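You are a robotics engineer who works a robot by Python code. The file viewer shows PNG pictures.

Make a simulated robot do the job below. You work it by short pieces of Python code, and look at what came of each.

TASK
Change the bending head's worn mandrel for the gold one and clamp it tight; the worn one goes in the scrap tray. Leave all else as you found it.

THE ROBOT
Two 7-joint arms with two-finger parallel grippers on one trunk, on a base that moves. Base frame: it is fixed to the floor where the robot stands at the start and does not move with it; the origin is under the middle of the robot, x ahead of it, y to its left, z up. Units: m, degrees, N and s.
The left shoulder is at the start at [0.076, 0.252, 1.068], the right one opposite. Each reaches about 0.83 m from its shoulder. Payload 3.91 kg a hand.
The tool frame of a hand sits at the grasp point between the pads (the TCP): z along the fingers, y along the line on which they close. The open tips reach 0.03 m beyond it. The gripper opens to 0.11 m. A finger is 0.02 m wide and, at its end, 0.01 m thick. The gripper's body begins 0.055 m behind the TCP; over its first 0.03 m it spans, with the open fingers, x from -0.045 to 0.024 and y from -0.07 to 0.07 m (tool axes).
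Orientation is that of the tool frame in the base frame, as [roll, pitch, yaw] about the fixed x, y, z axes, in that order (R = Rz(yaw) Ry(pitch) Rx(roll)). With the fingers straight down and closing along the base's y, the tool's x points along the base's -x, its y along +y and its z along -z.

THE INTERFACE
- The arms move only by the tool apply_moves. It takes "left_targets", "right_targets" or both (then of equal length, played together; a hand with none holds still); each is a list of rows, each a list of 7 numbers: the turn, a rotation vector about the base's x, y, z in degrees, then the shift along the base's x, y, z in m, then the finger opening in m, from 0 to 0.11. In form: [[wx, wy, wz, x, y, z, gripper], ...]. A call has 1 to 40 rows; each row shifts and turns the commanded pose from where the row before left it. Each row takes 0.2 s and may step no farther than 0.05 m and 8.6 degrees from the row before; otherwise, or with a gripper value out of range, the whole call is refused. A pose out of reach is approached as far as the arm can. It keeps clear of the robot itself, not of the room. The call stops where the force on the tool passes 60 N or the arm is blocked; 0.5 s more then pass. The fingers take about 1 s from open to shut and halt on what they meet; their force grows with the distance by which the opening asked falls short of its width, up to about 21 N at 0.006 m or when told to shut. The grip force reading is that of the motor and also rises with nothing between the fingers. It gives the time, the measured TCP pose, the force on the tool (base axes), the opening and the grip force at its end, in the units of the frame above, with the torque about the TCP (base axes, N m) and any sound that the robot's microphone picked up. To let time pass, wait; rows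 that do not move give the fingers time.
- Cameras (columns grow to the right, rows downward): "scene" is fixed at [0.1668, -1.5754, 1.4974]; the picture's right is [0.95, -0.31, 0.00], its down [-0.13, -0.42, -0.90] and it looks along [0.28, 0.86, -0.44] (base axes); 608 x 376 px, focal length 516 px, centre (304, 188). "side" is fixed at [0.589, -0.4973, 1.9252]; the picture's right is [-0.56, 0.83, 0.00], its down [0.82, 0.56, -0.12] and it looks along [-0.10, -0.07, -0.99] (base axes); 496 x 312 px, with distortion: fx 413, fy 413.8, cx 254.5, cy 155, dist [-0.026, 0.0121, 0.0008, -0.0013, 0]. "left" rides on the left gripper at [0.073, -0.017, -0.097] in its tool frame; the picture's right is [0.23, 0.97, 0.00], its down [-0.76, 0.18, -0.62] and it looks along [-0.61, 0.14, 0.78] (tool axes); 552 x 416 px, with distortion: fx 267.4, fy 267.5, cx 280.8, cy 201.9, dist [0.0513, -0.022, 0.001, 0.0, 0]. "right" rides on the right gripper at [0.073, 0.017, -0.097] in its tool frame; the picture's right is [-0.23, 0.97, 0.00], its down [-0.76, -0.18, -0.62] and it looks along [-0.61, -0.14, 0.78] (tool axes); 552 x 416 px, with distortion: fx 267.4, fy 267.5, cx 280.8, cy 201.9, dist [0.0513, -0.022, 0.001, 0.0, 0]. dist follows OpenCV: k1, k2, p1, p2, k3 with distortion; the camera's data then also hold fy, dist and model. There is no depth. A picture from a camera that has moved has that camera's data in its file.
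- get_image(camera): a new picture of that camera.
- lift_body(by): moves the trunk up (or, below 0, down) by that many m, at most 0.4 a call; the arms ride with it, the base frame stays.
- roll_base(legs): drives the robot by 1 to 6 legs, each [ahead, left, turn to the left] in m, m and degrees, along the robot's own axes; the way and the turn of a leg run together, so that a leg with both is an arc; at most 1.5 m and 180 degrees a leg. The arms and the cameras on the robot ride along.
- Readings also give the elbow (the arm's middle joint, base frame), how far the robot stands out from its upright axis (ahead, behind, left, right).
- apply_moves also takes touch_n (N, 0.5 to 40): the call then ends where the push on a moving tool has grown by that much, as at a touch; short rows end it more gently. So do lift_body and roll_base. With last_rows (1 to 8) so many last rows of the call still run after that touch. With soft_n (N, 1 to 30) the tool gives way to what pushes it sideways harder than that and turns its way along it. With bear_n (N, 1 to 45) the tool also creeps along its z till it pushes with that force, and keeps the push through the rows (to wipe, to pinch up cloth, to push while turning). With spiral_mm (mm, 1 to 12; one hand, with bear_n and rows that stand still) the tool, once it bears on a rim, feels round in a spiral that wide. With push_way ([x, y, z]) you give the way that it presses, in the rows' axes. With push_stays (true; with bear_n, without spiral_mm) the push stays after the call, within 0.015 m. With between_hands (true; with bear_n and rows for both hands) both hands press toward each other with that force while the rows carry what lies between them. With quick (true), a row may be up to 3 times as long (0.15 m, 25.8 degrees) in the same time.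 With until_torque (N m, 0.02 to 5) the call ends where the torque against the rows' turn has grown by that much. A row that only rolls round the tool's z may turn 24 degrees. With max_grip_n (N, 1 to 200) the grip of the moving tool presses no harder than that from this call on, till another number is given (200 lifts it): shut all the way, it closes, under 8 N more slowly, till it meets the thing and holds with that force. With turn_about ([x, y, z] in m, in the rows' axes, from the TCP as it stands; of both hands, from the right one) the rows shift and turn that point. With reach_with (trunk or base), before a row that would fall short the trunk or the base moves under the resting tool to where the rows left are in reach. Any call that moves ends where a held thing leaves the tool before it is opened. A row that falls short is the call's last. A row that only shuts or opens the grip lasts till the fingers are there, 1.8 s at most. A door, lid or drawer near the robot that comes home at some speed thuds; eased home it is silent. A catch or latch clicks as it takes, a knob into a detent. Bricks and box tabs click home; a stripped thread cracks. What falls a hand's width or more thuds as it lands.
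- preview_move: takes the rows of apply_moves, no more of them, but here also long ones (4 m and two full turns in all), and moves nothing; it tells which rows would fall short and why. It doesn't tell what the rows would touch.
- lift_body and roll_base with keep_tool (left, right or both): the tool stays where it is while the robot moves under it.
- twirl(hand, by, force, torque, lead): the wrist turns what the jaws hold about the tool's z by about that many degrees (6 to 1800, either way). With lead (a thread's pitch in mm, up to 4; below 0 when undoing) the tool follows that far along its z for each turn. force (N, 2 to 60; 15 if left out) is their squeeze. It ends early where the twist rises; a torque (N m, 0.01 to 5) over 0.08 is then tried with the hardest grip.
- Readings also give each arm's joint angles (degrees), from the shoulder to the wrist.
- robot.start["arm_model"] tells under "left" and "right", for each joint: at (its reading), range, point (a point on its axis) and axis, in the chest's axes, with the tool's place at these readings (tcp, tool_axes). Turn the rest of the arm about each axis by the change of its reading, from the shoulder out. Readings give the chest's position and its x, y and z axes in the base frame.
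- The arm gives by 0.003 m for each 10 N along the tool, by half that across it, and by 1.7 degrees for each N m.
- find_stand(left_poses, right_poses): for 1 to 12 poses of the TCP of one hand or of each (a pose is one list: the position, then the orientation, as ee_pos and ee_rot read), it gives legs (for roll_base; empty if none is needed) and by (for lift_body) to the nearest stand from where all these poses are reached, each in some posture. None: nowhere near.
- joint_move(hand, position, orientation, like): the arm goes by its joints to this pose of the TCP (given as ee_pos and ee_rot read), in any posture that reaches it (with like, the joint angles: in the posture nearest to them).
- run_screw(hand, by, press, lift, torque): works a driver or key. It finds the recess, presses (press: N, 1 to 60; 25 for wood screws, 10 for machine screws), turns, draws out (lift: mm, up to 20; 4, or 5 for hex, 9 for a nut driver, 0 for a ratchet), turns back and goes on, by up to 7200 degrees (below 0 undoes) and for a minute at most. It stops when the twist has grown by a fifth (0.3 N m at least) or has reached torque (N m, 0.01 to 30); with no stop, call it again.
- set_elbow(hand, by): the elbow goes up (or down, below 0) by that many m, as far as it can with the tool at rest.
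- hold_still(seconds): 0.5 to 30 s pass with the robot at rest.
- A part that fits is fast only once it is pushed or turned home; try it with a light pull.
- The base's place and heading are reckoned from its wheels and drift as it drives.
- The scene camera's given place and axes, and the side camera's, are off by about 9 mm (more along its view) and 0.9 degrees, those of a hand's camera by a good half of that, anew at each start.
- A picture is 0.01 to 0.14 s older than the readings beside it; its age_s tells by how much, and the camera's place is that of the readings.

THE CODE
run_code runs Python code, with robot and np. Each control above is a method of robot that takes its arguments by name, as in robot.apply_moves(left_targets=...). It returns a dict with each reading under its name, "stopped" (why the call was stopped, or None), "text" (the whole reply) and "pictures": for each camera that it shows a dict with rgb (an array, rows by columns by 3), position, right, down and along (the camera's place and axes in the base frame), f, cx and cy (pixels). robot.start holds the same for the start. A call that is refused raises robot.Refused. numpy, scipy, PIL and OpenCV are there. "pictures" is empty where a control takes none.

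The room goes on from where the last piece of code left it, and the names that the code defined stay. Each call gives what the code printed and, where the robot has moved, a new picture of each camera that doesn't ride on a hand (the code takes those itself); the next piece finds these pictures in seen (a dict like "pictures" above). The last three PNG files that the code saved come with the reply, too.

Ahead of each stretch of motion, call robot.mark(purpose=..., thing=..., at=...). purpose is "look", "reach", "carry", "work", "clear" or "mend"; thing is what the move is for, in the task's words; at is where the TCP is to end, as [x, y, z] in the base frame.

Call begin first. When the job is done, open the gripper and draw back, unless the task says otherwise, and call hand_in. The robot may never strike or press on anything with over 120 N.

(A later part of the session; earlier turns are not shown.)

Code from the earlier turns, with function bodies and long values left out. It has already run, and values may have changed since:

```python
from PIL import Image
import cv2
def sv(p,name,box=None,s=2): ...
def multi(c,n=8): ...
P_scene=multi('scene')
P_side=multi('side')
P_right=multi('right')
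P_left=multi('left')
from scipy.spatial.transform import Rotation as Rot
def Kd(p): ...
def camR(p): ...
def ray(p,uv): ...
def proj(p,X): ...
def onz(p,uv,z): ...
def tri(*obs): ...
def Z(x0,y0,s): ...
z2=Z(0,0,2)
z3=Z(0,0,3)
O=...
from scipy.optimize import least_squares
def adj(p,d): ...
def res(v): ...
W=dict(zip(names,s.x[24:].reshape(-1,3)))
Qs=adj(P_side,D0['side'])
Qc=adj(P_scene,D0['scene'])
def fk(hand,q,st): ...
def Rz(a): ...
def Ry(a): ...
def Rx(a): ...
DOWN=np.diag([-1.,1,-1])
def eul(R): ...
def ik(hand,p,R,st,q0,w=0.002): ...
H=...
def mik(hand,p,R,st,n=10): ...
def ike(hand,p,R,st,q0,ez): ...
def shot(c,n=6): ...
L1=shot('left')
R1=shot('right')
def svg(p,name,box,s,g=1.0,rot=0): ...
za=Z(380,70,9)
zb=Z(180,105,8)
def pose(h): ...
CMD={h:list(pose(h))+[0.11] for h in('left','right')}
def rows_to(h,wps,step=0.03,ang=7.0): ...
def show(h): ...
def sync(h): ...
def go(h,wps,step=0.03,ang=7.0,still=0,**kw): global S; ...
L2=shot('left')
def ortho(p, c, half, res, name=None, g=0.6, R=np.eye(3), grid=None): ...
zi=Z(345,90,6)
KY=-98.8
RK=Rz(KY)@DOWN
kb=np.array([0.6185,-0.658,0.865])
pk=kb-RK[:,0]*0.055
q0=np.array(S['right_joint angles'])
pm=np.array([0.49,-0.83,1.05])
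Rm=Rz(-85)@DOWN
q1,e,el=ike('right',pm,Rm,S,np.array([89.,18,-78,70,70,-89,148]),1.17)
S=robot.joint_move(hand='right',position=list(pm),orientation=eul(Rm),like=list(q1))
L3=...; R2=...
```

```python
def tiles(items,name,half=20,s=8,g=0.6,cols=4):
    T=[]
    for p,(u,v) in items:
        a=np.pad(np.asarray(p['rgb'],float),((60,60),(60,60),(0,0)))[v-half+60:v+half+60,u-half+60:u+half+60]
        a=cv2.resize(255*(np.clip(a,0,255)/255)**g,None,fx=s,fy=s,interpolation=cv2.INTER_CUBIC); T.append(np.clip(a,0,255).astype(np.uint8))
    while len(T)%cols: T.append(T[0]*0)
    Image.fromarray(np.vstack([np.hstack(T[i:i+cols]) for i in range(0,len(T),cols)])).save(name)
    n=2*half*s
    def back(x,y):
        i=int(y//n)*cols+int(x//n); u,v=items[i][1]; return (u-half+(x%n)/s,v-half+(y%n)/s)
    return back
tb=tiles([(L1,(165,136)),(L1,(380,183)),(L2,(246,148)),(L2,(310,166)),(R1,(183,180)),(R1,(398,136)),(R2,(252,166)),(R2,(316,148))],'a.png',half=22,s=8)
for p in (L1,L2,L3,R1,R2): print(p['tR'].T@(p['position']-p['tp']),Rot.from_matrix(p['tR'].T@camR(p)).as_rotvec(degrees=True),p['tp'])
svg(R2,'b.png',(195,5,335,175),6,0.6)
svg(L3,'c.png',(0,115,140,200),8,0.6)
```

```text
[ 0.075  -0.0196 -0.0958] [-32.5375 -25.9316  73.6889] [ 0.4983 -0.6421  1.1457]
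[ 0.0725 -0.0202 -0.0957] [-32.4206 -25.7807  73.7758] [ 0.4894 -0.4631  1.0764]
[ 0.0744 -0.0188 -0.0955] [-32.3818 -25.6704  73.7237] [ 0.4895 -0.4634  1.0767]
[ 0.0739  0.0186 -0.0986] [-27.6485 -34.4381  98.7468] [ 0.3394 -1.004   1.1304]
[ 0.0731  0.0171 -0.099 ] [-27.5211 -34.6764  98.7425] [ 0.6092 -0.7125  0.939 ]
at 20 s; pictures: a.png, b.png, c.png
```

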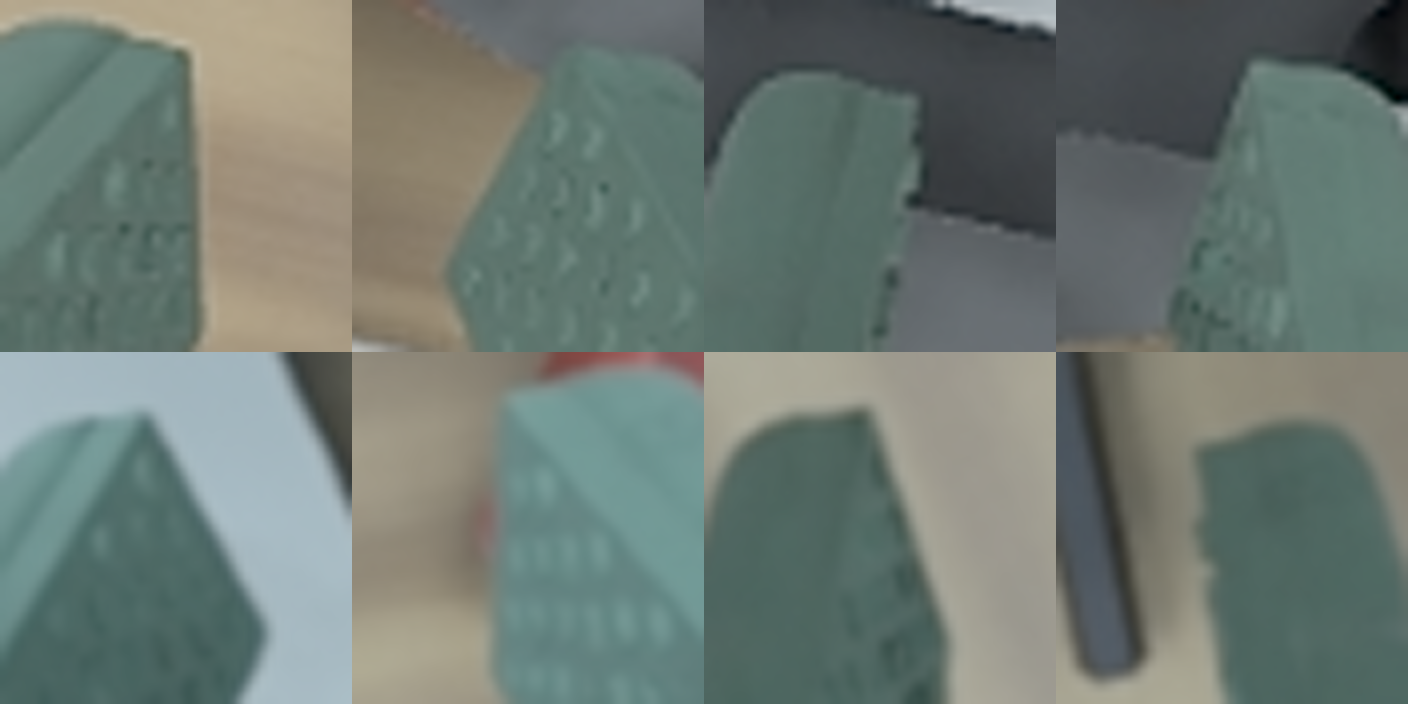

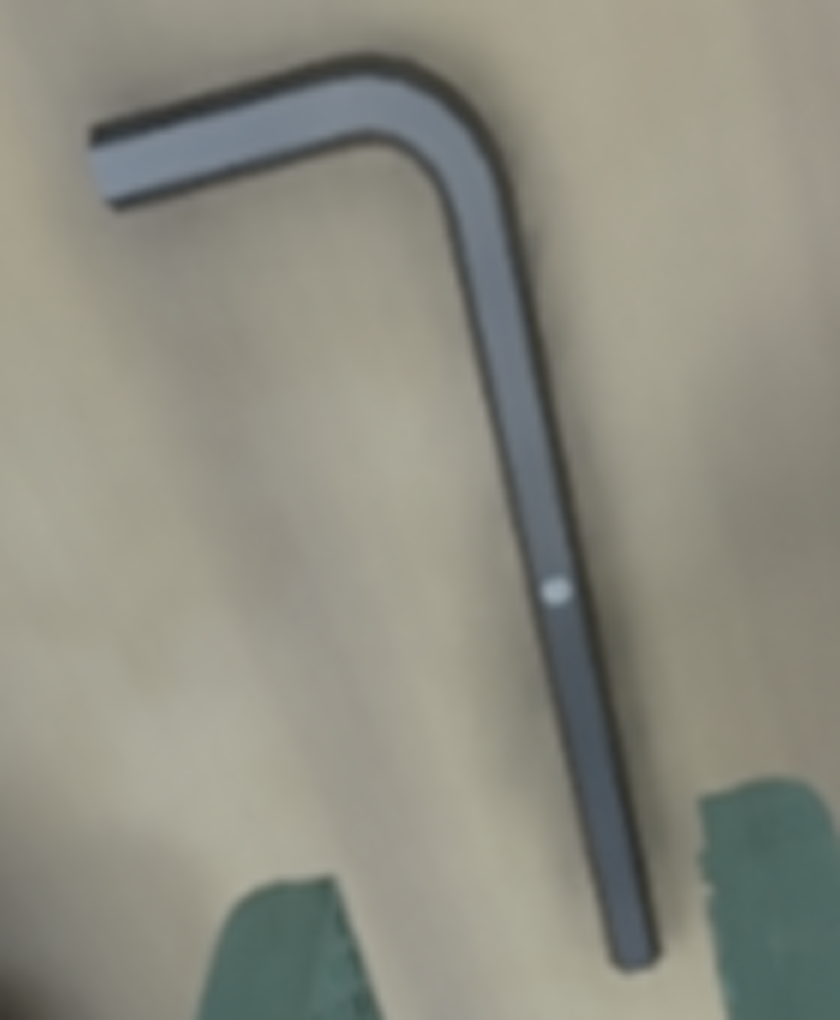

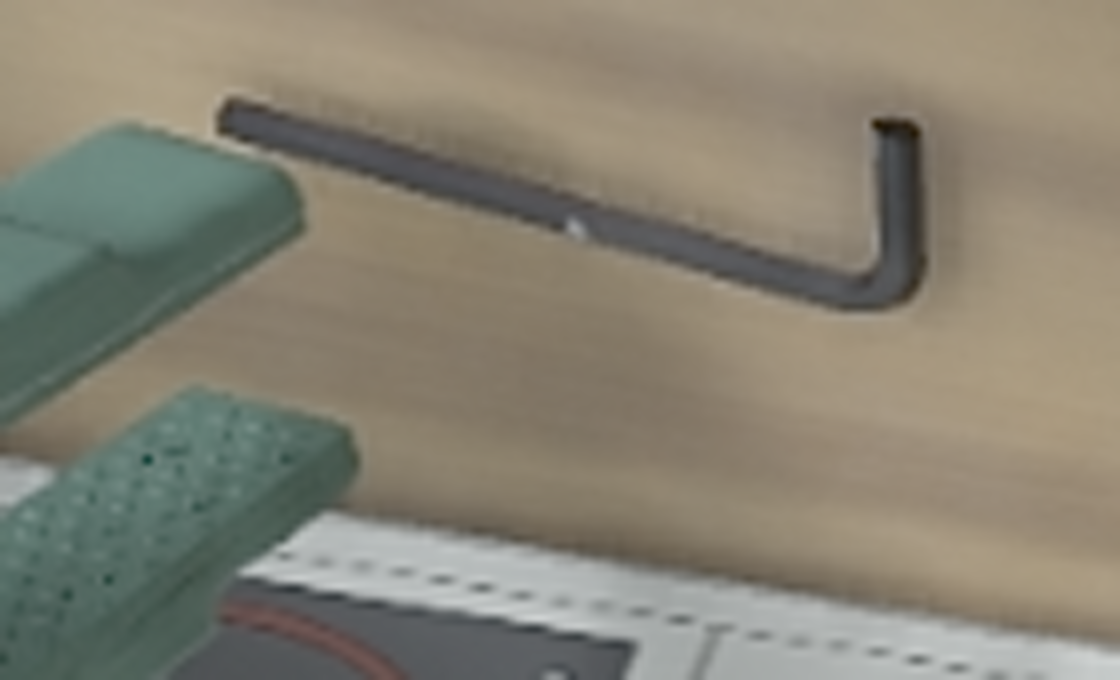

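```python
print(L2['position'],L3['position'])
for p,h in((P_left,'left'),(P_right,'right')):
    p['tp']=np.array(robot.start[h+'_ee_pos']); p['tR']=Rot.from_euler('xyz',robot.start[h+'_ee_rot'],degrees=True).as_matrix(); p['cam']=h; p['pre']=True
P_side['cam']='side';P_scene['cam']='scene';P_side['pre']=P_scene['pre']=True
NOM={'left':(np.array([.073,-.017,-.097]),Rot.from_rotvec([-32.45,-25.8,73.73],degrees=True).as_matrix()),'right':(np.array([.073,.017,-.097]),Rot.from_rotvec([-27.58,-34.55,98.75],degrees=True).as_matrix())}
print(NOM['left'][1].T,NOM['right'][1].T)
FO={'left':[((1,-.055),tb(189,52)),((-1,-.055),tb(202,332)),((1,.055),tb(563,43)),((-1,.055),tb(444,272)),((1,-.015),tb(918,97)),((1,.015),tb(1251,61)),((-1,.015),tb(1168,305))],
'right':[((1,-.055),tb(147,411)),((-1,-.055),tb(269,636)),((1,.055),tb(503,394)),((-1,.055),tb(492,668)),((1,-.015),tb(868,408)),((-1,-.015),tb(950,645)),((1,.015),tb(1194,447))]}
zk=Z(195,5,6); zm=Z(0,115,8); zn=Z(195,60,7); zo=Z(15,115,7)
OBS=[(P_side,O['side']),(P_scene,O['scene']),(P_right,O['right']),(P_left,O['left']),
(L1,dict(screw=za(527,420),B=zb(1107,252),D=z2(1081,66),kl=zb(118,160),ks=zb(653,183),dot=zb(369,256),worn=za(873,533),rtop=za(957,795),s1=za(277,209),s2=za(712,336),s3=za(570,532),s4=za(160,424),rb1=z2(1048,298))),
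(L2,dict(screw=zn(405,384),B=zo(1159,178),kl=zo(98,101),ks=zo(685,110),dot=zo(405,198),worn=zn(755,494),rtop=zn(1014,752),s1=zn(89,166),s2=zn(599,290),s3=zn(552,497),s4=zn(76,391),rb1=z2(873,305),hb1=z2(948,34),hole=z2(1033,56))),
(L3,dict(screw=z2(505.5,229.5),B=z2(359.5,281),kl=zm(222,115),ks=zm(896,127),dot=zm(575,227),rb1=z2(872,305),hb1=z2(946.5,35),hole=z2(1031,57))),
(R2,dict(kl=zk(637,960),ks=zk(100,168),dot=zk(557,591)))]
OBS[0][1].pop('kb',0);OBS[1][1].pop('kb',0);OBS[2][1].pop('kb',0)
HE={'left':np.zeros(6),'right':np.zeros(6)}
def mk(p,pos,R):
    q=dict(p); q['position']=pos; q['right'],q['down'],q['along']=R.T; return q
def toolcam(p,he=None):
    h=p['cam']; he=HE[h] if he is None else he
    return mk(p,NOM[h][0]+he[:3],Rot.from_rotvec(he[3:]).as_matrix()@NOM[h][1])
def tcp_of(p):
    h=p['cam']; R2_=camR(p)@NOM[h][1].T; p2=p['position']-R2_@NOM[h][0]
    return (p2+p['tp'])/2,Rot.from_matrix([R2_,p['tR']]).mean().as_matrix()
def wcam(p,he=None,d=np.zeros(6)):
    t=toolcam(p,he); tp,tR=p['T'] if 'T' in p else tcp_of(p); tR=Rot.from_rotvec(d[3:]).as_matrix()@tR
    return mk(p,tp+d[:3]+tR@t['position'],tR@camR(t))
EXTRA=[]
def BA(flat=(list('ABCD'),['ks','kl'],['s1','s2','s3','s4'])):
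    global W,HE,DP,FA
    for p,o in OBS:
        if p['cam'] in HE: p['T']=tcp_of(p)
    nm=sorted({k for p,o in OBS for k in o if sum(k in o2 for _,o2 in OBS)>1})
    X0=np.array([tri(*[(p,o[k]) for p,o in OBS if k in o])[0] for k in nm]); n=len(OBS)
    def res(v,pr=False):
        he={'left':v[:6],'right':v[6:12]}; od=v[12:15]; fa=v[15:18]; D=v[18:18+6*n].reshape(n,6); X=v[18+6*n:].reshape(-1,3); r=[]
        Xd=dict(zip(nm,X))
        r+=list(od/[.01,.01,.01])+list((fa-[.009,.03,0])/[.001,.0005,.0005])
        for h,pp in(('left',L1),('right',R1)):
            r+=list(he[h][:3]/.003)+list(he[h][3:]/.006)
            P=np.array([[sx*fa[0],y+np.sign(y)*fa[2],fa[1]] for (sx,y),uv in FO[h]]); e=proj(toolcam(pp,he[h]),P)-np.array([uv for _,uv in FO[h]])
            r+=list(e.ravel()/.4)
            if pr: print(h,'finger rms',e.std().round(2))
        for (p,o),d in zip(OBS,D):
            if p['cam'] in he: q=wcam(p,he[p['cam']],d); r+=list(d[:3]/.0008)+list(d[3:]/.002)
            else: q=adj(p,d); r+=list(d[:3]/.006)+list(d[3:]/.01)
            ks=[k for k in o if k in nm]; P=np.array([Xd[k] for k in ks])
            if p.get('pre'): P=(P-[.5,-.5,0])@Rz(np.degrees(od[2])).T+[.5+od[0],-.5+od[1],0]
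            e=proj(q,P)-np.array([o[k] for k in ks]); r+=list(e.ravel()/.4)
            if pr: print(p['cam'],np.abs(e).max().round(1),end='; ')
        for f in flat:
            zz=np.array([Xd[k][2] for k in f]); r+=list((zz-zz.mean())/.0003)
        for f in EXTRA: r+=list(np.atleast_1d(f(Xd)))
        return np.array(r)
    v0=np.r_[np.zeros(15),.009,.03,0,np.zeros(6*n),X0.ravel()]
    s=least_squares(res,v0,loss='soft_l1',f_scale=2,x_scale=.001); res(s.x,True); v=s.x
    HE={'left':v[:6],'right':v[6:12]}; FA=v[15:18]; DP=v[18:18+6*n].reshape(n,6); W=dict(zip(nm,v[18+6*n:].reshape(-1,3)))
    print('\ncost',s.cost,HE,'od',v[12:15],'fa',FA)
    for k in W: print(k,W[k])
BA(); print(DP)
```

```text
[ 0.4158 -0.4799  1.172 ] [ 0.4143 -0.479   1.1721]
[[ 0.2276  0.9737  0.0008]
 [-0.7618  0.1786 -0.6227]
 [-0.6065  0.1411  0.7825]] [[-0.227   0.9739 -0.0019]
 [-0.7603 -0.1784 -0.6246]
 [-0.6087 -0.1403  0.7809]]
left finger rms 0.25
right finger rms 0.26
side 1.8; scene 0.4; right 0.7; left 0.3; left 1.2; left 0.4; left 0.2; right 0.2; 
cost 42.53991515449448 {'left': array([-0.0024,  0.0028,  0.0036,  0.0014, -0.0069,  0.0037]), 'right': array([-0.0023, -0.0018,  0.0018,  0.0064, -0.0022,  0.0032])} od [-0.0009 -0.0012 -0.0015] fa [0.0096 0.0299 0.0009]
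A [ 0.4015 -0.562   0.8765]
B [ 0.5815 -0.5682  0.8765]
C [ 0.5893 -0.3694  0.8765]
D [ 0.4094 -0.3624  0.8766]
dot [ 0.6168 -0.6996  0.8663]
gold [ 0.5471 -0.1483  0.9176]
hb1 [ 0.4114 -0.3011  0.8679]
hole [ 0.4124 -0.2732  0.8894]
kl [ 0.609  -0.7461  0.8639]
ks [ 0.5919 -0.6503  0.8638]
rb1 [ 0.5419 -0.2603  0.8693]
roller [ 0.525  -0.4078  0.9734]
rtop [ 0.5257 -0.4065  0.9755]
s1 [ 0.4814 -0.5177  0.9688]
s2 [ 0.4837 -0.4649  0.9689]
s3 [ 0.5072 -0.4661  0.9688]
s4 [ 0.5051 -0.5187  0.9689]
screw [ 0.4946 -0.4835  0.9758]
sq [ 0.5483 -0.0831  0.888 ]
worn [ 0.4958 -0.446   0.9846]
[[ 0.0011 -0.0009  0.      0.0032 -0.0058  0.0018]
 [-0.0012 -0.0055  0.0057  0.0027 -0.0037  0.0013]
 [-0.      0.0005  0.0001 -0.001   0.0001  0.0007]
 [ 0.     -0.0004  0.0004 -0.001  -0.0005 -0.0003]
 [ 0.0004 -0.0001 -0.0003  0.0017 -0.0006 -0.0009]
 [-0.0006  0.0004 -0.0001 -0.0004  0.0004  0.0007]
 [ 0.0005 -0.0002 -0.0003 -0.0002 -0.0003  0.    ]
 [-0.0002  0.      0.0002 -0.0001  0.0002  0.    ]]
at 20 s; pictures: none, as the robot has not moved
```

```python
Q=wcam(R2)
a=onz(Q,zk(478,200),.8668); b=onz(Q,zk(637,955),.8668); c=onz(Q,zk(103,174),.8668); d=onz(Q,zk(325,110),.8668)
u=(a-b)/np.linalg.norm(a-b); v=(c-d)/np.linalg.norm(c-d); print(u,v,np.degrees(np.arctan2(u[1],u[0])),u@v)
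corner=b+u*((c-b)@u); print('corner',corner,'long',(corner-b)@u,'short',np.linalg.norm(c-corner))
ortho(Q,np.r_[corner[:2]-u[:2]*.045,.8668],.06,.00015,'a.png')
print(tcp_of(R2),CMD['right'])
```

```text
[0.1618 0.9868 0.    ] [-0.9876  0.1567  0.    ] 80.68571602475012 -0.005217356125163887
corner [ 0.6245 -0.6558  0.8668] long 0.08892888720779343 short 0.03188347911914041
(array([ 0.6091, -0.7124,  0.94  ]), array([[ 0.1585,  0.9874,  0.0005],
       [ 0.9874, -0.1585, -0.0021],
       [-0.002 ,  0.0008, -1.    ]])) [array([ 0.61  , -0.7124,  0.94  ]), array([[ 0.153 ,  0.9882,  0.    ],
       [ 0.9882, -0.153 ,  0.    ],
       [ 0.    ,  0.    , -1.    ]]), 0.03]
at 20 s; pictures: a.png
```

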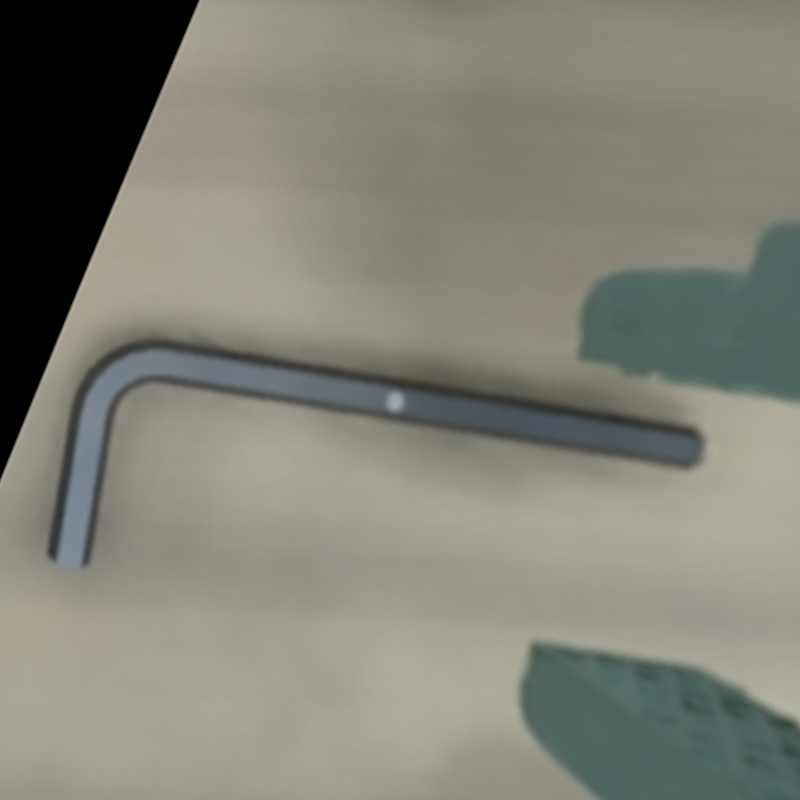

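```python
RK=Rz(-99.3)@DOWN; KEYCORNER=corner.copy(); pk=corner-u*0.055
go('right',[([pk[0],pk[1],0.90],RK,0.02)],step=0.02)
go('right',[([pk[0],pk[1],0.884],RK,0.02)],step=0.001,touch_n=2.0)
R3=shot('right'); svg(R3,'a.png',(150,20,380,230),5,0.7)
```

```text
right t 20.5 stopped: None pos [0.6144, -0.7101, 0.9011] rot [179.9, 0.1, 80.4] F [0.6, 0.3, 0.3] T [-0.02, -0.04, -0.04] w 0.0197 gf 0.0 q [90.1, 15.3, -78.2, 66.1, 70.8, -88.8, 148.2] elb [0.3915, -0.9239, 1.108]
{"right joints allow a turn about the tool's z of": [20.0, -320.0]}
right t 23.5 stopped: stopped in row 12 (right hand): the force on the tool changed by as much as was asked; the commanded pose now lies on the row's line, as far along as the tool got pos [0.6152, -0.7101, 0.8902] rot [179.9, 0.0, 80.4] F [0.7, -0.2, 0.4] T [0.01, -0.01, -0.03] w 0.02 gf 0.1 q [90.2, 14.8, -79.9, 64.9, 71.5, -87.1, 148.0] elb [0.389, -0.9176, 1.1086]
{"right joints allow a turn about the tool's z of": [20.0, -320.0], 'stopped in row 12 (right hand)': "the force on the tool changed by as much as was asked; the commanded pose now lies on the row's line, as far along as the tool got"}
at 23 s; pictures: scene, side, a.png
```

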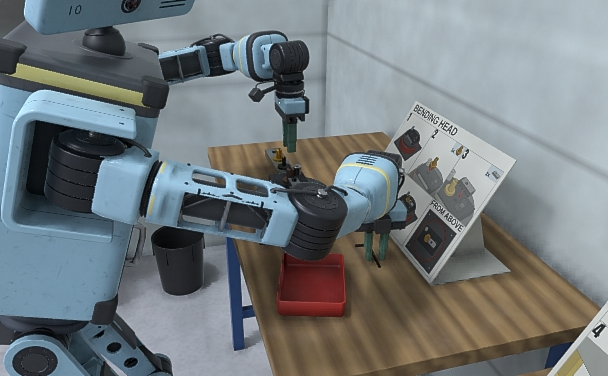

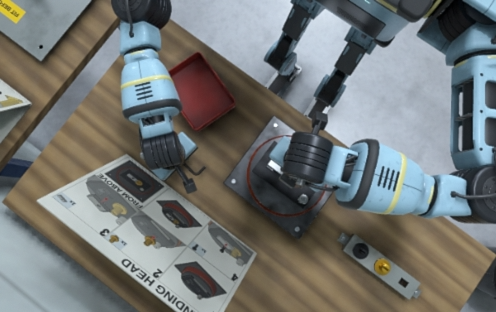

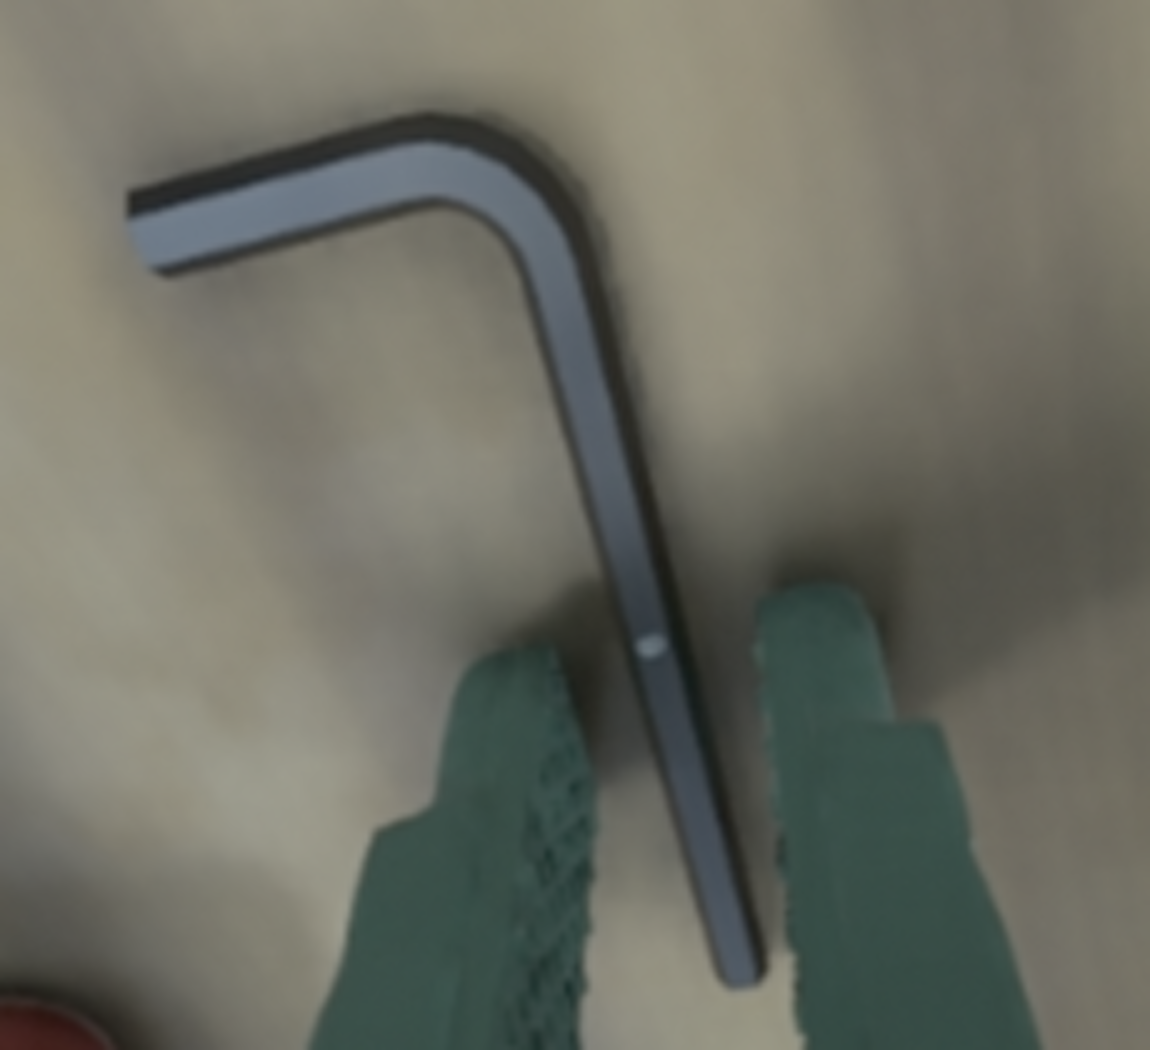

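```python
CMD['right']=[np.array([pk[0],pk[1],0.8901]),RK,0.02]; KEYHOME=(CMD['right'][0].copy(),RK.copy())
def show(h):
    print(h,'t',S['clock'],'stopped:',S['stopped'],'\n  pos',S[h+'_ee_pos'],'rot',S[h+'_ee_rot'],'F',S[h+'_ft_force'],'T',S[h+'_ft_torque'],'w',S[h+'_width'],'gf',S[h+'_finger_force'],'q',S[h+'_joint angles'],'elb',S[h+'_elbow'])
    ex={k:v for k,v in S.items() if k not in robot.start and not k.startswith('stopped') and 'allow a turn' not in k}
    if ex: print('  ',ex)
def go(h,wps,step=0.03,ang=7.0,still=0,**kw):
    global S
    rows,end=rows_to(h,wps,step,ang); p0=CMD[h][0].copy(); R0=CMD[h][1].copy()
    rows+= [[0,0,0,0,0,0,end[2]]]*still
    S=robot.apply_moves(**{h+'_targets':rows},**kw)
    CMD[h]=end
    if S['stopped']:
        d=end[0]-p0
        if len(wps)==1 and "row's line" in S['stopped'] and np.allclose(R0,end[1]):
            d/=np.linalg.norm(d); CMD[h][0]=p0+d*((pose(h)[0]-p0)@d)
        else: sync(h)
    show(h); return S
go('right',[(None,None,0.0)],still=2)
R4=shot('right'); svg(R4,'a.png',(150,20,380,230),5,0.7)
```

```text
right t 24.4 stopped: None 
  pos [0.6152, -0.7101, 0.8901] rot [179.9, 0.0, 80.4] F [0.7, 0.8, 0.6] T [0.01, -0.01, -0.03] w 0.0061 gf 21.0 q [90.2, 14.8, -79.9, 65.0, 71.5, -87.0, 148.0] elb [0.389, -0.9176, 1.1086]
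   {'left_mean force': [-0.01, 0.03, -0.29], 'right_mean force': [0.03, 0.06, 0.11]}
at 24 s; pictures: scene, side, a.png
```

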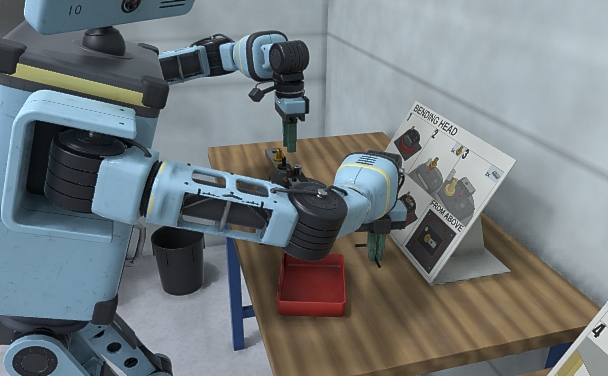

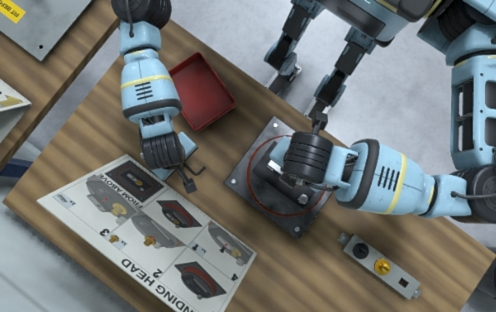

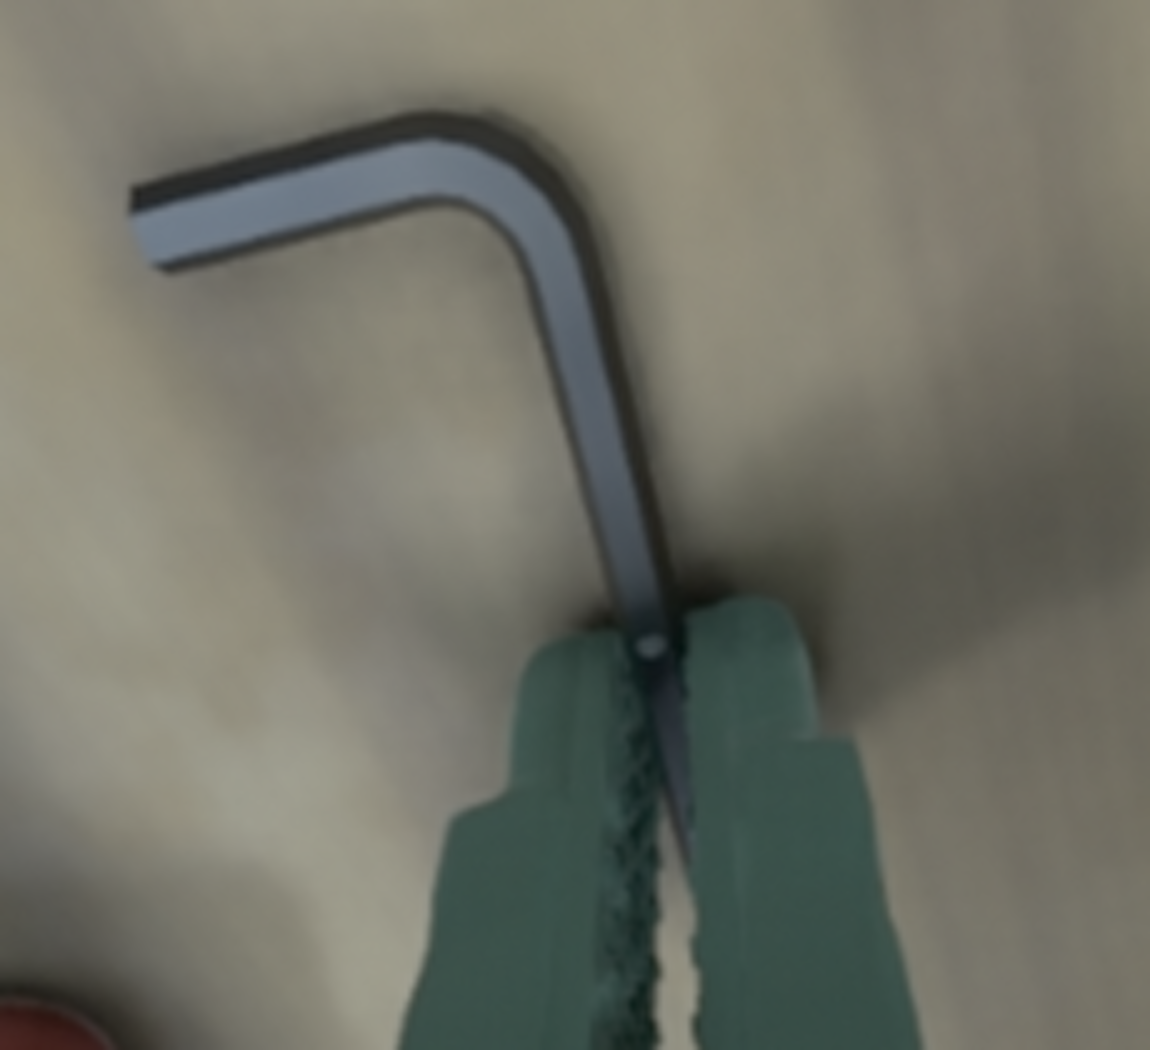

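```python
z5=Z(150,20,5); TC=toolcam(R4)
TIP=onz(TC,z5(148,230),0.027); print(TIP,onz(TC,z5(400,162),0.027),onz(TC,z5(560,290),0.027))
TIP=np.array([TIP[0],-0.032,0.027])
SC=W['screw'].copy(); SC[2]-=0.0006
def keypose(psi,dz,c=None):
    R=Rz(psi)@H; c=SC if c is None else c
    return c+[0,0,dz]-R@TIP,R
pA,RA=keypose(30,0.012); print(pA)
WP=[([pk[0],pk[1],0.93],RK,0),([0.585,-0.68,1.0],Rz(5)@Ry(-30)@Rz(-90)@DOWN,0),([0.54,-0.61,1.04],Rz(25)@Ry(-75)@Rz(-90)@DOWN,0),(pA+[0.01,-0.015,0.015],RA,0),(pA,RA,0)]
for ez in(1.0,1.06,1.12):
  q=np.array(S['right_joint angles'])
  for n,(p,R) in [(i,w[:2]) for i,w in enumerate(WP)]+[(ps,keypose(ps,-.004)) for ps in(30,45,60,75,90,105,115)]:
    q,e,el=ike('right',np.array(p),R,S,q,ez); print(ez,n,q.round(0),round(e,4),el)
rows,_=rows_to('right',WP); print(len(rows),robot.preview_move(right_targets=rows)['text'])
```

```text
[ 0.0545 -0.032   0.027 ] [ 0.0546 -0.0101  0.027 ] [ 0.0426 -0.0002  0.027 ]
[ 0.4985 -0.5442  1.0192]
1.0 0 [  69.   -4.  -24.   67.   17. -115.  125.] 0.0 [ 0.3494 -0.8268  1.0161]
1.0 1 [  67.   10.  -43.  102.   22. -106.  133.] 0.0 [ 0.3365 -0.8993  1.    ]
1.0 2 [ 66.  25. -68. 122.  -6. -67. 150.] 0.0 [ 0.3121 -0.9766  1.    ]
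1.0 3 [ 68.  22. -82. 119. -32. -60. 169.] 0.0 [ 0.3196 -0.9601  1.    ]
1.0 4 [ 69.  20. -86. 117. -35. -63. 172.] 0.0 [ 0.3242 -0.9471  0.9996]
1.0 30 [ 65.  20. -85. 115. -37. -60. 172.] 0.0001 [ 0.3122 -0.9467  0.9857]
1.0 45 [ 66.  25. -80. 112. -33. -36. 172.] 0.0 [ 0.3094 -0.976   0.9966]
1.0 60 [ 66.  26. -74. 104. -18. -11. 159.] 0.0 [ 0.3096 -0.9815  1.    ]
1.0 75 [ 73.  24. -77.  93. -24.  11. 172.] 0.0001 [ 0.3351 -0.9725  1.0271]
1.0 90 [ 77.  18. -77.  77. -23.  34. 172.] 0.0002 [ 0.3565 -0.9386  1.0419]
1.0 105 [ 80.   8. -75.  56. -25.  59. 172.] 0.0002 [ 0.3735 -0.8784  1.0544]
1.0 115 [ 81.  -4. -63.  35. -37.  80. 172.] 0.0002 [ 0.3745 -0.81    1.0637]
1.06 0 [  80.    9.  -52.   67.   49. -105.  141.] 0.0 [ 0.3749 -0.8937  1.06  ]
1.06 1 [ 79.  20. -60. 102.  38. -97. 147.] 0.0 [ 0.3631 -0.9493  1.06  ]
1.06 2 [ 80.  28. -82. 122.  -5. -68. 165.] 0.0 [ 0.3454 -0.9936  1.06  ]
1.06 3 [ 71.  23. -85. 119. -32. -62. 172.] 0.0002 [ 0.3298 -0.9619  1.0136]
1.06 4 [ 69.  20. -86. 117. -35. -63. 172.] 0.0002 [ 0.3243 -0.9471  0.9997]
1.06 30 [ 65.  20. -85. 115. -37. -60. 172.] 0.0003 [ 0.3123 -0.9467  0.9858]
1.06 45 [ 66.  25. -80. 112. -33. -36. 172.] 0.0003 [ 0.3095 -0.976   0.9967]
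1.06 60 [ 69.  27. -78. 104. -28. -13. 172.] 0.0002 [ 0.3175 -0.9847  1.0114]
1.06 75 [ 81.  25. -88.  93.  24.  11. 130.] 0.0 [ 0.3528 -0.9773  1.06  ]
1.06 90 [ 82.  19. -84.  77. -12.  33. 165.] 0.0 [ 0.3654 -0.9419  1.06  ]
1.06 105 [ 82.   8. -78.  56. -22.  59. 170.] 0.0 [ 0.3762 -0.88    1.06  ]
1.06 115 [ 81.  -4. -63.  35. -37.  80. 172.] 0.0 [ 0.3746 -0.81    1.0637]
1.12 0 [ 92.  16. -77.  67.  72. -92. 148.] 0.0 [ 0.3927 -0.9236  1.12  ]
1.12 1 [ 92.  24. -76. 102.  48. -88. 157.] 0.0 [ 0.3787 -0.9726  1.12  ]
1.12 2 [ 87.  29. -89. 122.  -5. -69. 172.] 0.0001 [ 0.3587 -0.9959  1.0907]
1.12 3 [ 71.  23. -85. 119. -31. -62. 172.] 0.0004 [ 0.3298 -0.9619  1.0137]
1.12 4 [ 69.  20. -86. 117. -35. -63. 172.] 0.0005 [ 0.3243 -0.9472  0.9997]
1.12 30 [ 65.  20. -85. 115. -37. -60. 172.] 0.0005 [ 0.3123 -0.9467  0.9859]
1.12 45 [ 66.  25. -80. 112. -33. -36. 172.] 0.0005 [ 0.3096 -0.9761  0.9968]
1.12 60 [ 69.  27. -78. 104. -28. -13. 172.] 0.0005 [ 0.3176 -0.9848  1.0115]
1.12 75 [  95.   24. -106.   93.   69.   21.   96.] 0.0 [ 0.3795 -0.9703  1.12  ]
1.12 90 [  95.   18. -105.   77.   25.   35.  140.] 0.0 [ 0.3895 -0.9375  1.12  ]
1.12 105 [  95.    8. -106.   56.   13.   58.  153.] 0.0 [ 0.3985 -0.8781  1.12  ]
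1.12 115 [  96.   -4. -114.   35.   17.   78.  156.] 0.0 [ 0.3955 -0.8117  1.12  ]
19 every row is in reach
at 24 s; pictures: scene, side
```

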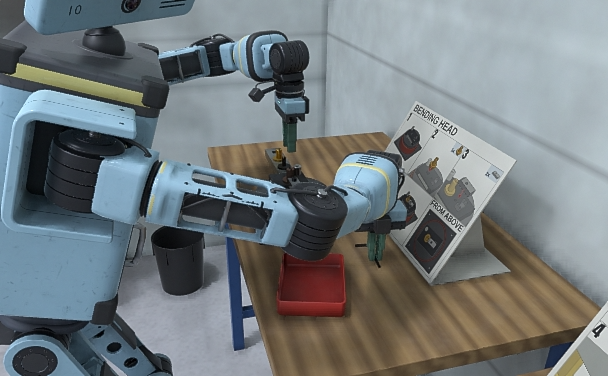

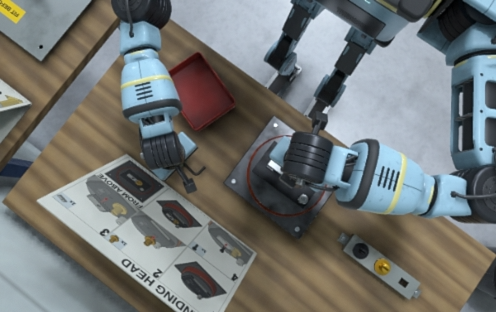

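```python
robot.mark(purpose='carry',thing='hex key',at=list(map(float,pA)))
WP[3]=(pA+[0.01,-0.015,0.006],RA,0)
go('right',WP[:4],step=0.025,ang=6)
R5=shot('right'); sv(R5,'r.png'); L5=shot('left'); sv(L5,'l.png')
```

```text
right t 26.9 stopped: stopped in row 11 (right hand): the held thing left the tool; the commanded pose is now the measured one 
  pos [0.5733, -0.6609, 1.0119] rot [137.3, -1.9, 100.3] F [-0.8, 0.6, 0.6] T [0.0, 0.0, 0.02] w 0.0 gf 16.6 q [90.7, 26.6, -79.1, 111.3, 36.1, -82.3, 161.8] elb [0.3759, -0.9858, 1.1156]
at 27 s; pictures: scene, side, r.png, l.png
```

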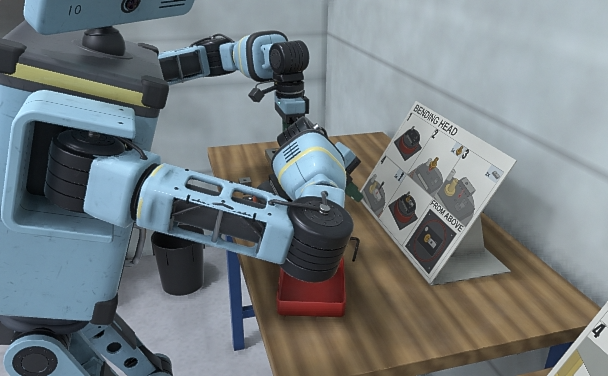

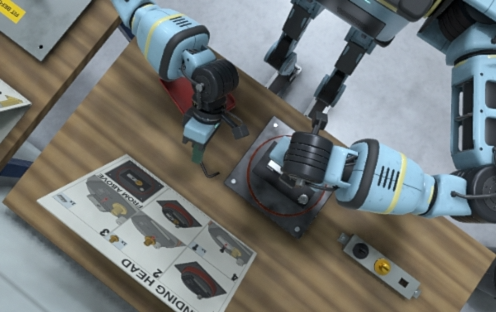

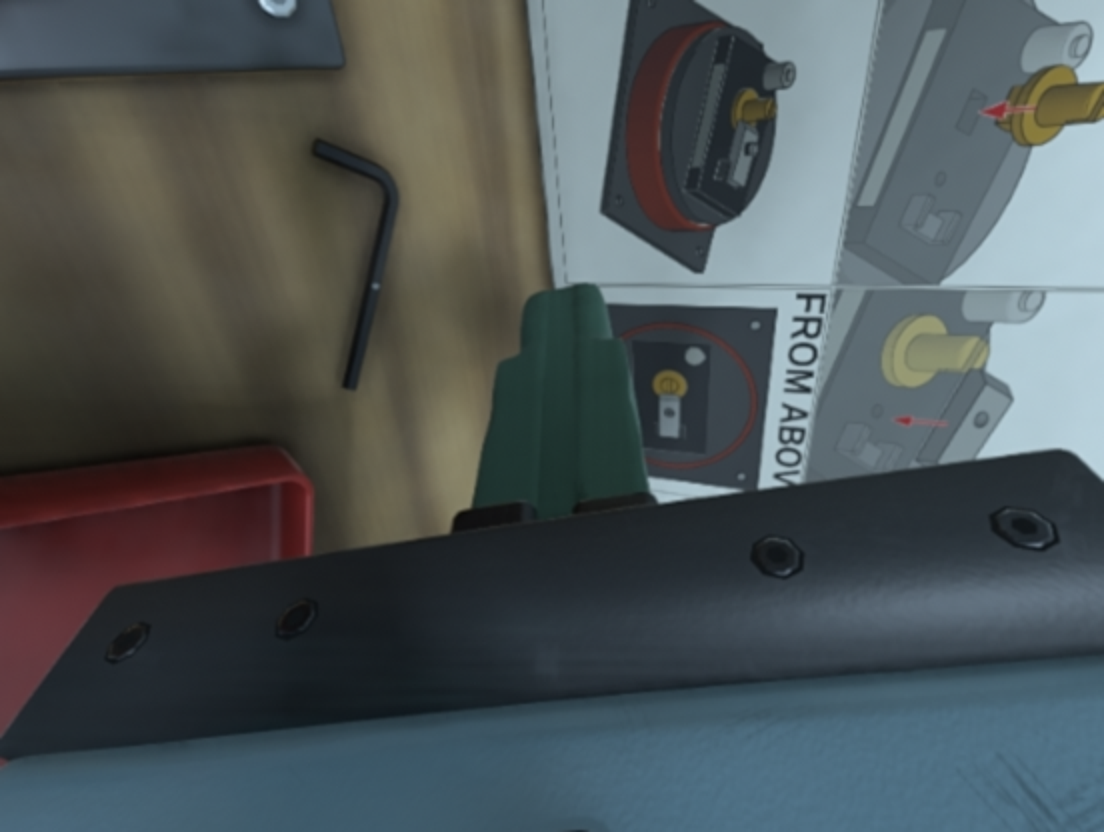

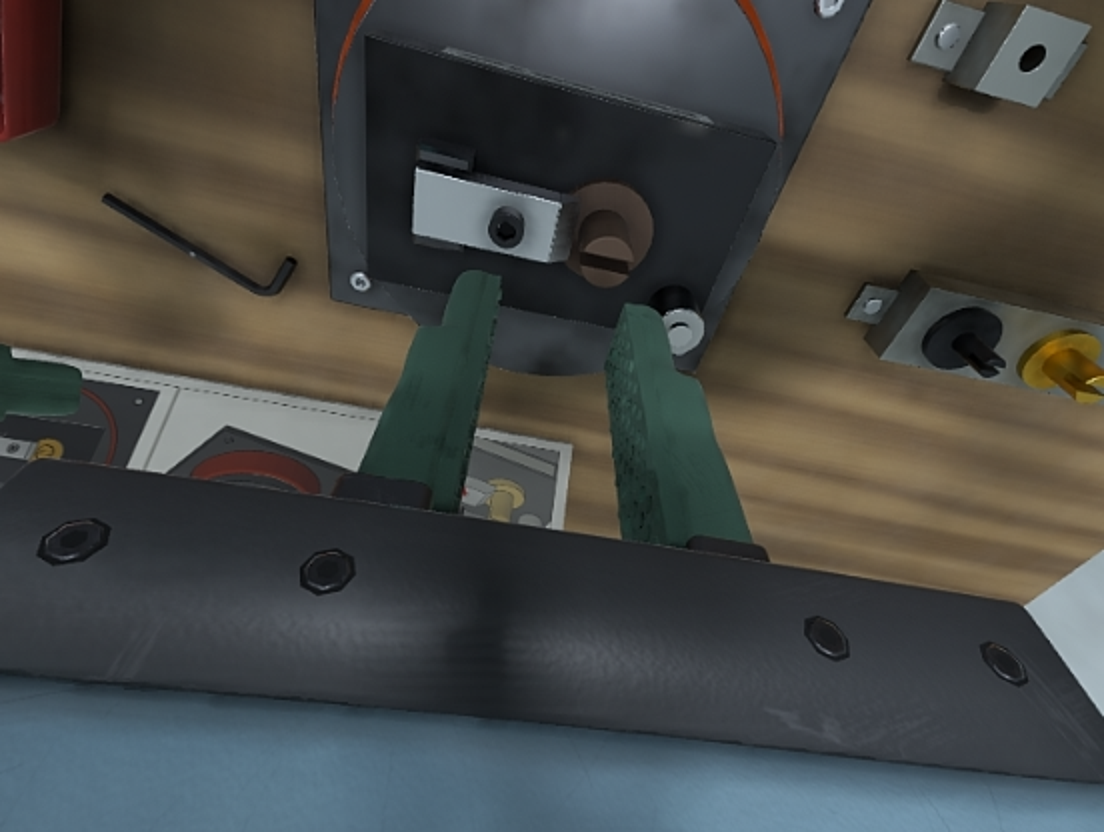

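```python
print(S['text'][-600:])
Q=wcam(R5); QL=wcam(L5)
for n,a,b in [('kl',z2(349,388),z2(105,198)),('dot',z2(375.5,286),z2(192.5,254)),('ks',z2(315,147),z2(291,261))]:
    z=.866 if n=='dot' else .863
    print(n,onz(Q,a,z),onz(QL,b,z),tri((Q,a),(QL,b)))
a=np.hstack([ortho(Q,[.59,-.66,.864],.07,.00025),ortho(QL,[.59,-.66,.864],.07,.00025)]); Image.fromarray(a).save('a.png')
tiles([(R3,(280,150)),(R4,(280,150)),(R5,(280,150)),(L5,(28,195))],'b.png',half=28,s=10,cols=2,g=0.5)
```

```text
[0.0, 0.0, 0.02]
right_width: 0.0
right_finger_force: 16.6
right_joint angles: [90.7, 26.6, -79.1, 111.3, 36.1, -82.3, 161.8]
right_elbow: [0.3759, -0.9858, 1.1156]
right joints allow a turn about the tool's z of: [70.0, -360.0]
trunk travel left (down, up): [-0.462, 0.053]
robot x, y, heading: [0.0374, -0.6082, -0.7]
stands out: [0.564, 0.28, 0.493, 0.439]
chest position: [0.0594, -0.6076, 1.212]
chest axes: [[0.9471, -0.0097, -0.3207], [0.0103, 0.9999, 0.0001], [0.3207, -0.0034, 0.9472]]
stopped in row 11 (right hand): the held thing left the tool; the commanded pose is now the measured one
kl [ 0.5654 -0.7067  0.863 ] [ 0.5648 -0.7065  0.863 ] (array([ 0.5655, -0.7074,  0.8617]), [array([-0.1,  0.2]), array([0.2, 0.2])])
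dot [ 0.5896 -0.6661  0.866 ] [ 0.5882 -0.6656  0.866 ] (array([ 0.5901, -0.667 ,  0.8634]), [array([-0.4,  0.4]), array([0.3, 0.4])])
ks [ 0.5844 -0.6114  0.863 ] [ 0.583  -0.6116  0.863 ] (array([ 0.5841, -0.6117,  0.8622]), [array([-0.7,  0.6]), array([0.3, 0.5])])
at 27 s; pictures: a.png, b.png
```

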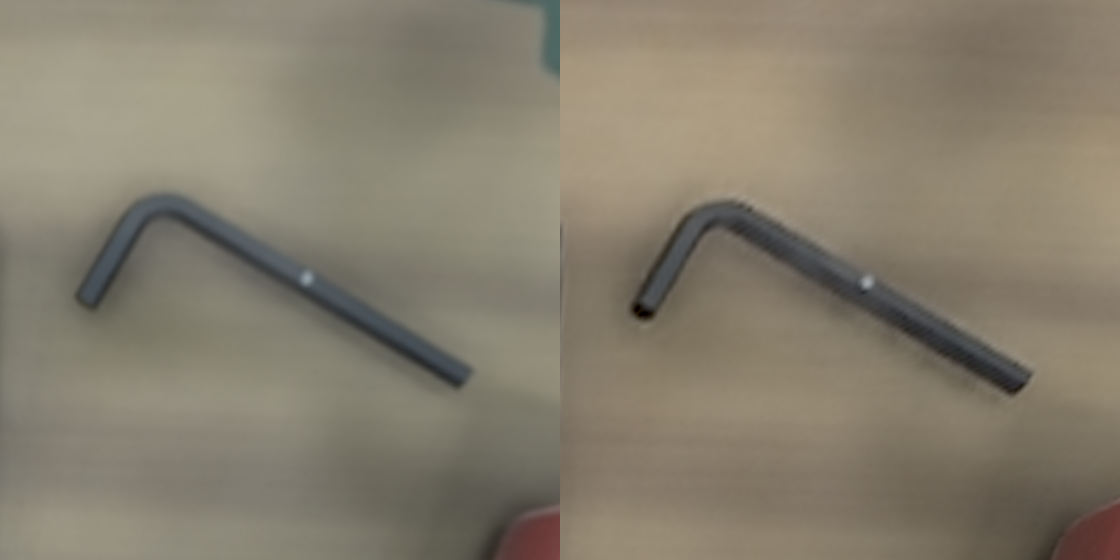

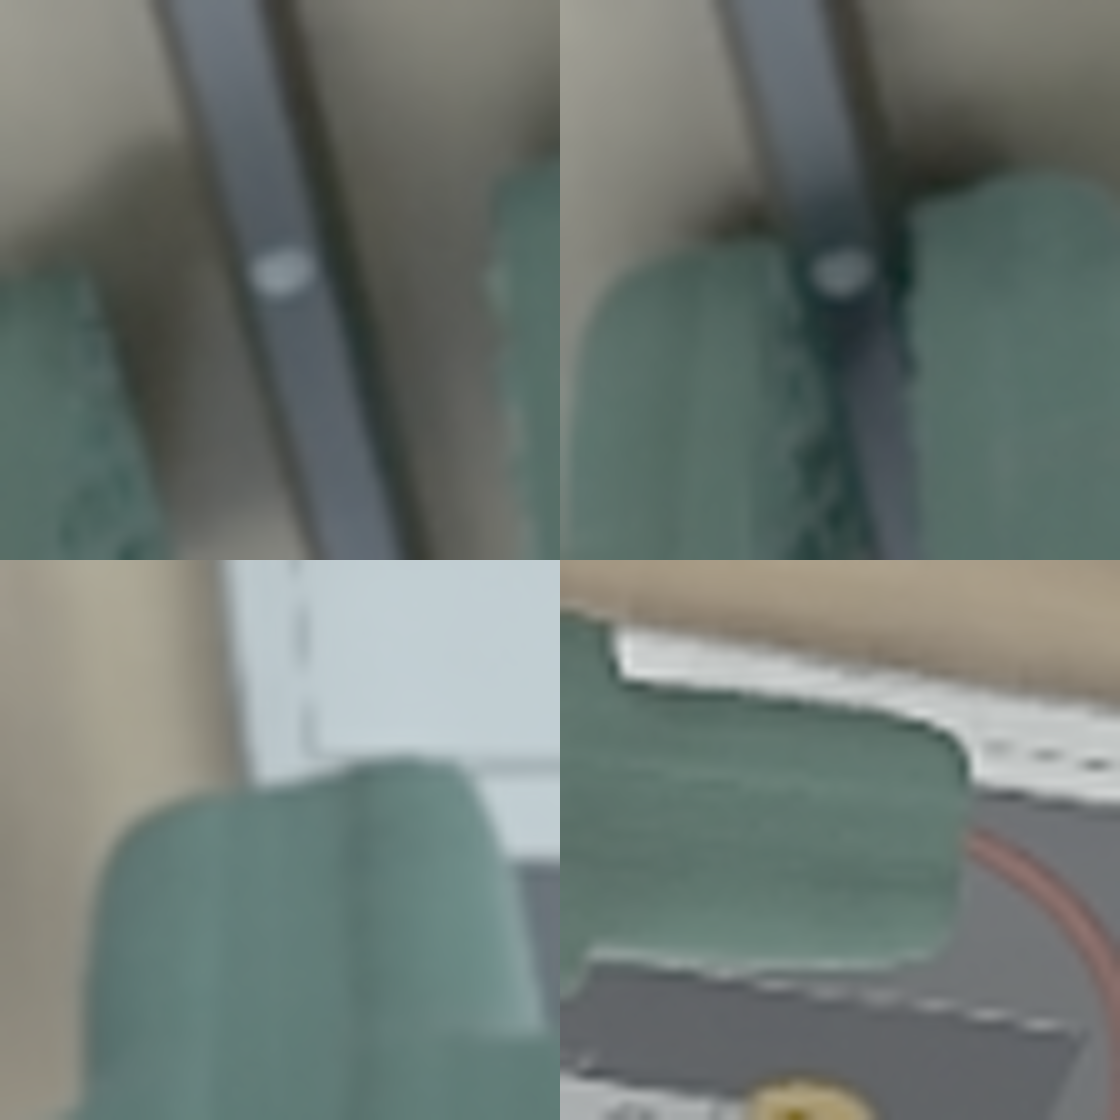

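```python
kl=np.array([0.5655,-0.707,0.863]); u=np.array([np.cos(np.radians(59.0)),np.sin(np.radians(59.0)),0]); corner=kl+u*0.090
pk=corner-u*0.034; RK=Rz(59.0)@DOWN; print(pk)
robot.mark(purpose='mend',thing='hex key',at=[float(pk[0]),float(pk[1]),0.89])
CMD['right'][2]=0.0
go('right',[([0.58,-0.665,0.98],Rz(-20)@DOWN,0.02),([pk[0],pk[1],0.93],RK,0.02),([pk[0],pk[1],0.90],RK,0.02)],step=0.02,ang=8)
R6=shot('right'); sv(R6,'r.png'); Q=wcam(R6); p,R=tcp_of(R6); print(p)
a=ortho(Q,[p[0],p[1],.864],.07,.00015,R=Rz(59)); n=a.shape[0]; a[:,n//2]=[255,0,0]; a[n//2]=[255,0,0]; Image.fromarray(a).save('a.png')
```

```text
[ 0.5943 -0.659   0.863 ]
right t 31.8 stopped: None 
  pos [0.5948, -0.6574, 0.899] rot [179.9, 0.2, -120.8] F [-0.8, 0.3, 0.0] T [0.0, -0.03, -0.02] w 0.0199 gf 0.0 q [95.8, 10.5, -89.8, 66.8, 79.2, -83.0, -3.0] elb [0.4007, -0.8935, 1.1336]
[ 0.5945 -0.6568  0.9   ]
at 32 s; pictures: scene, side, r.png, a.png
```

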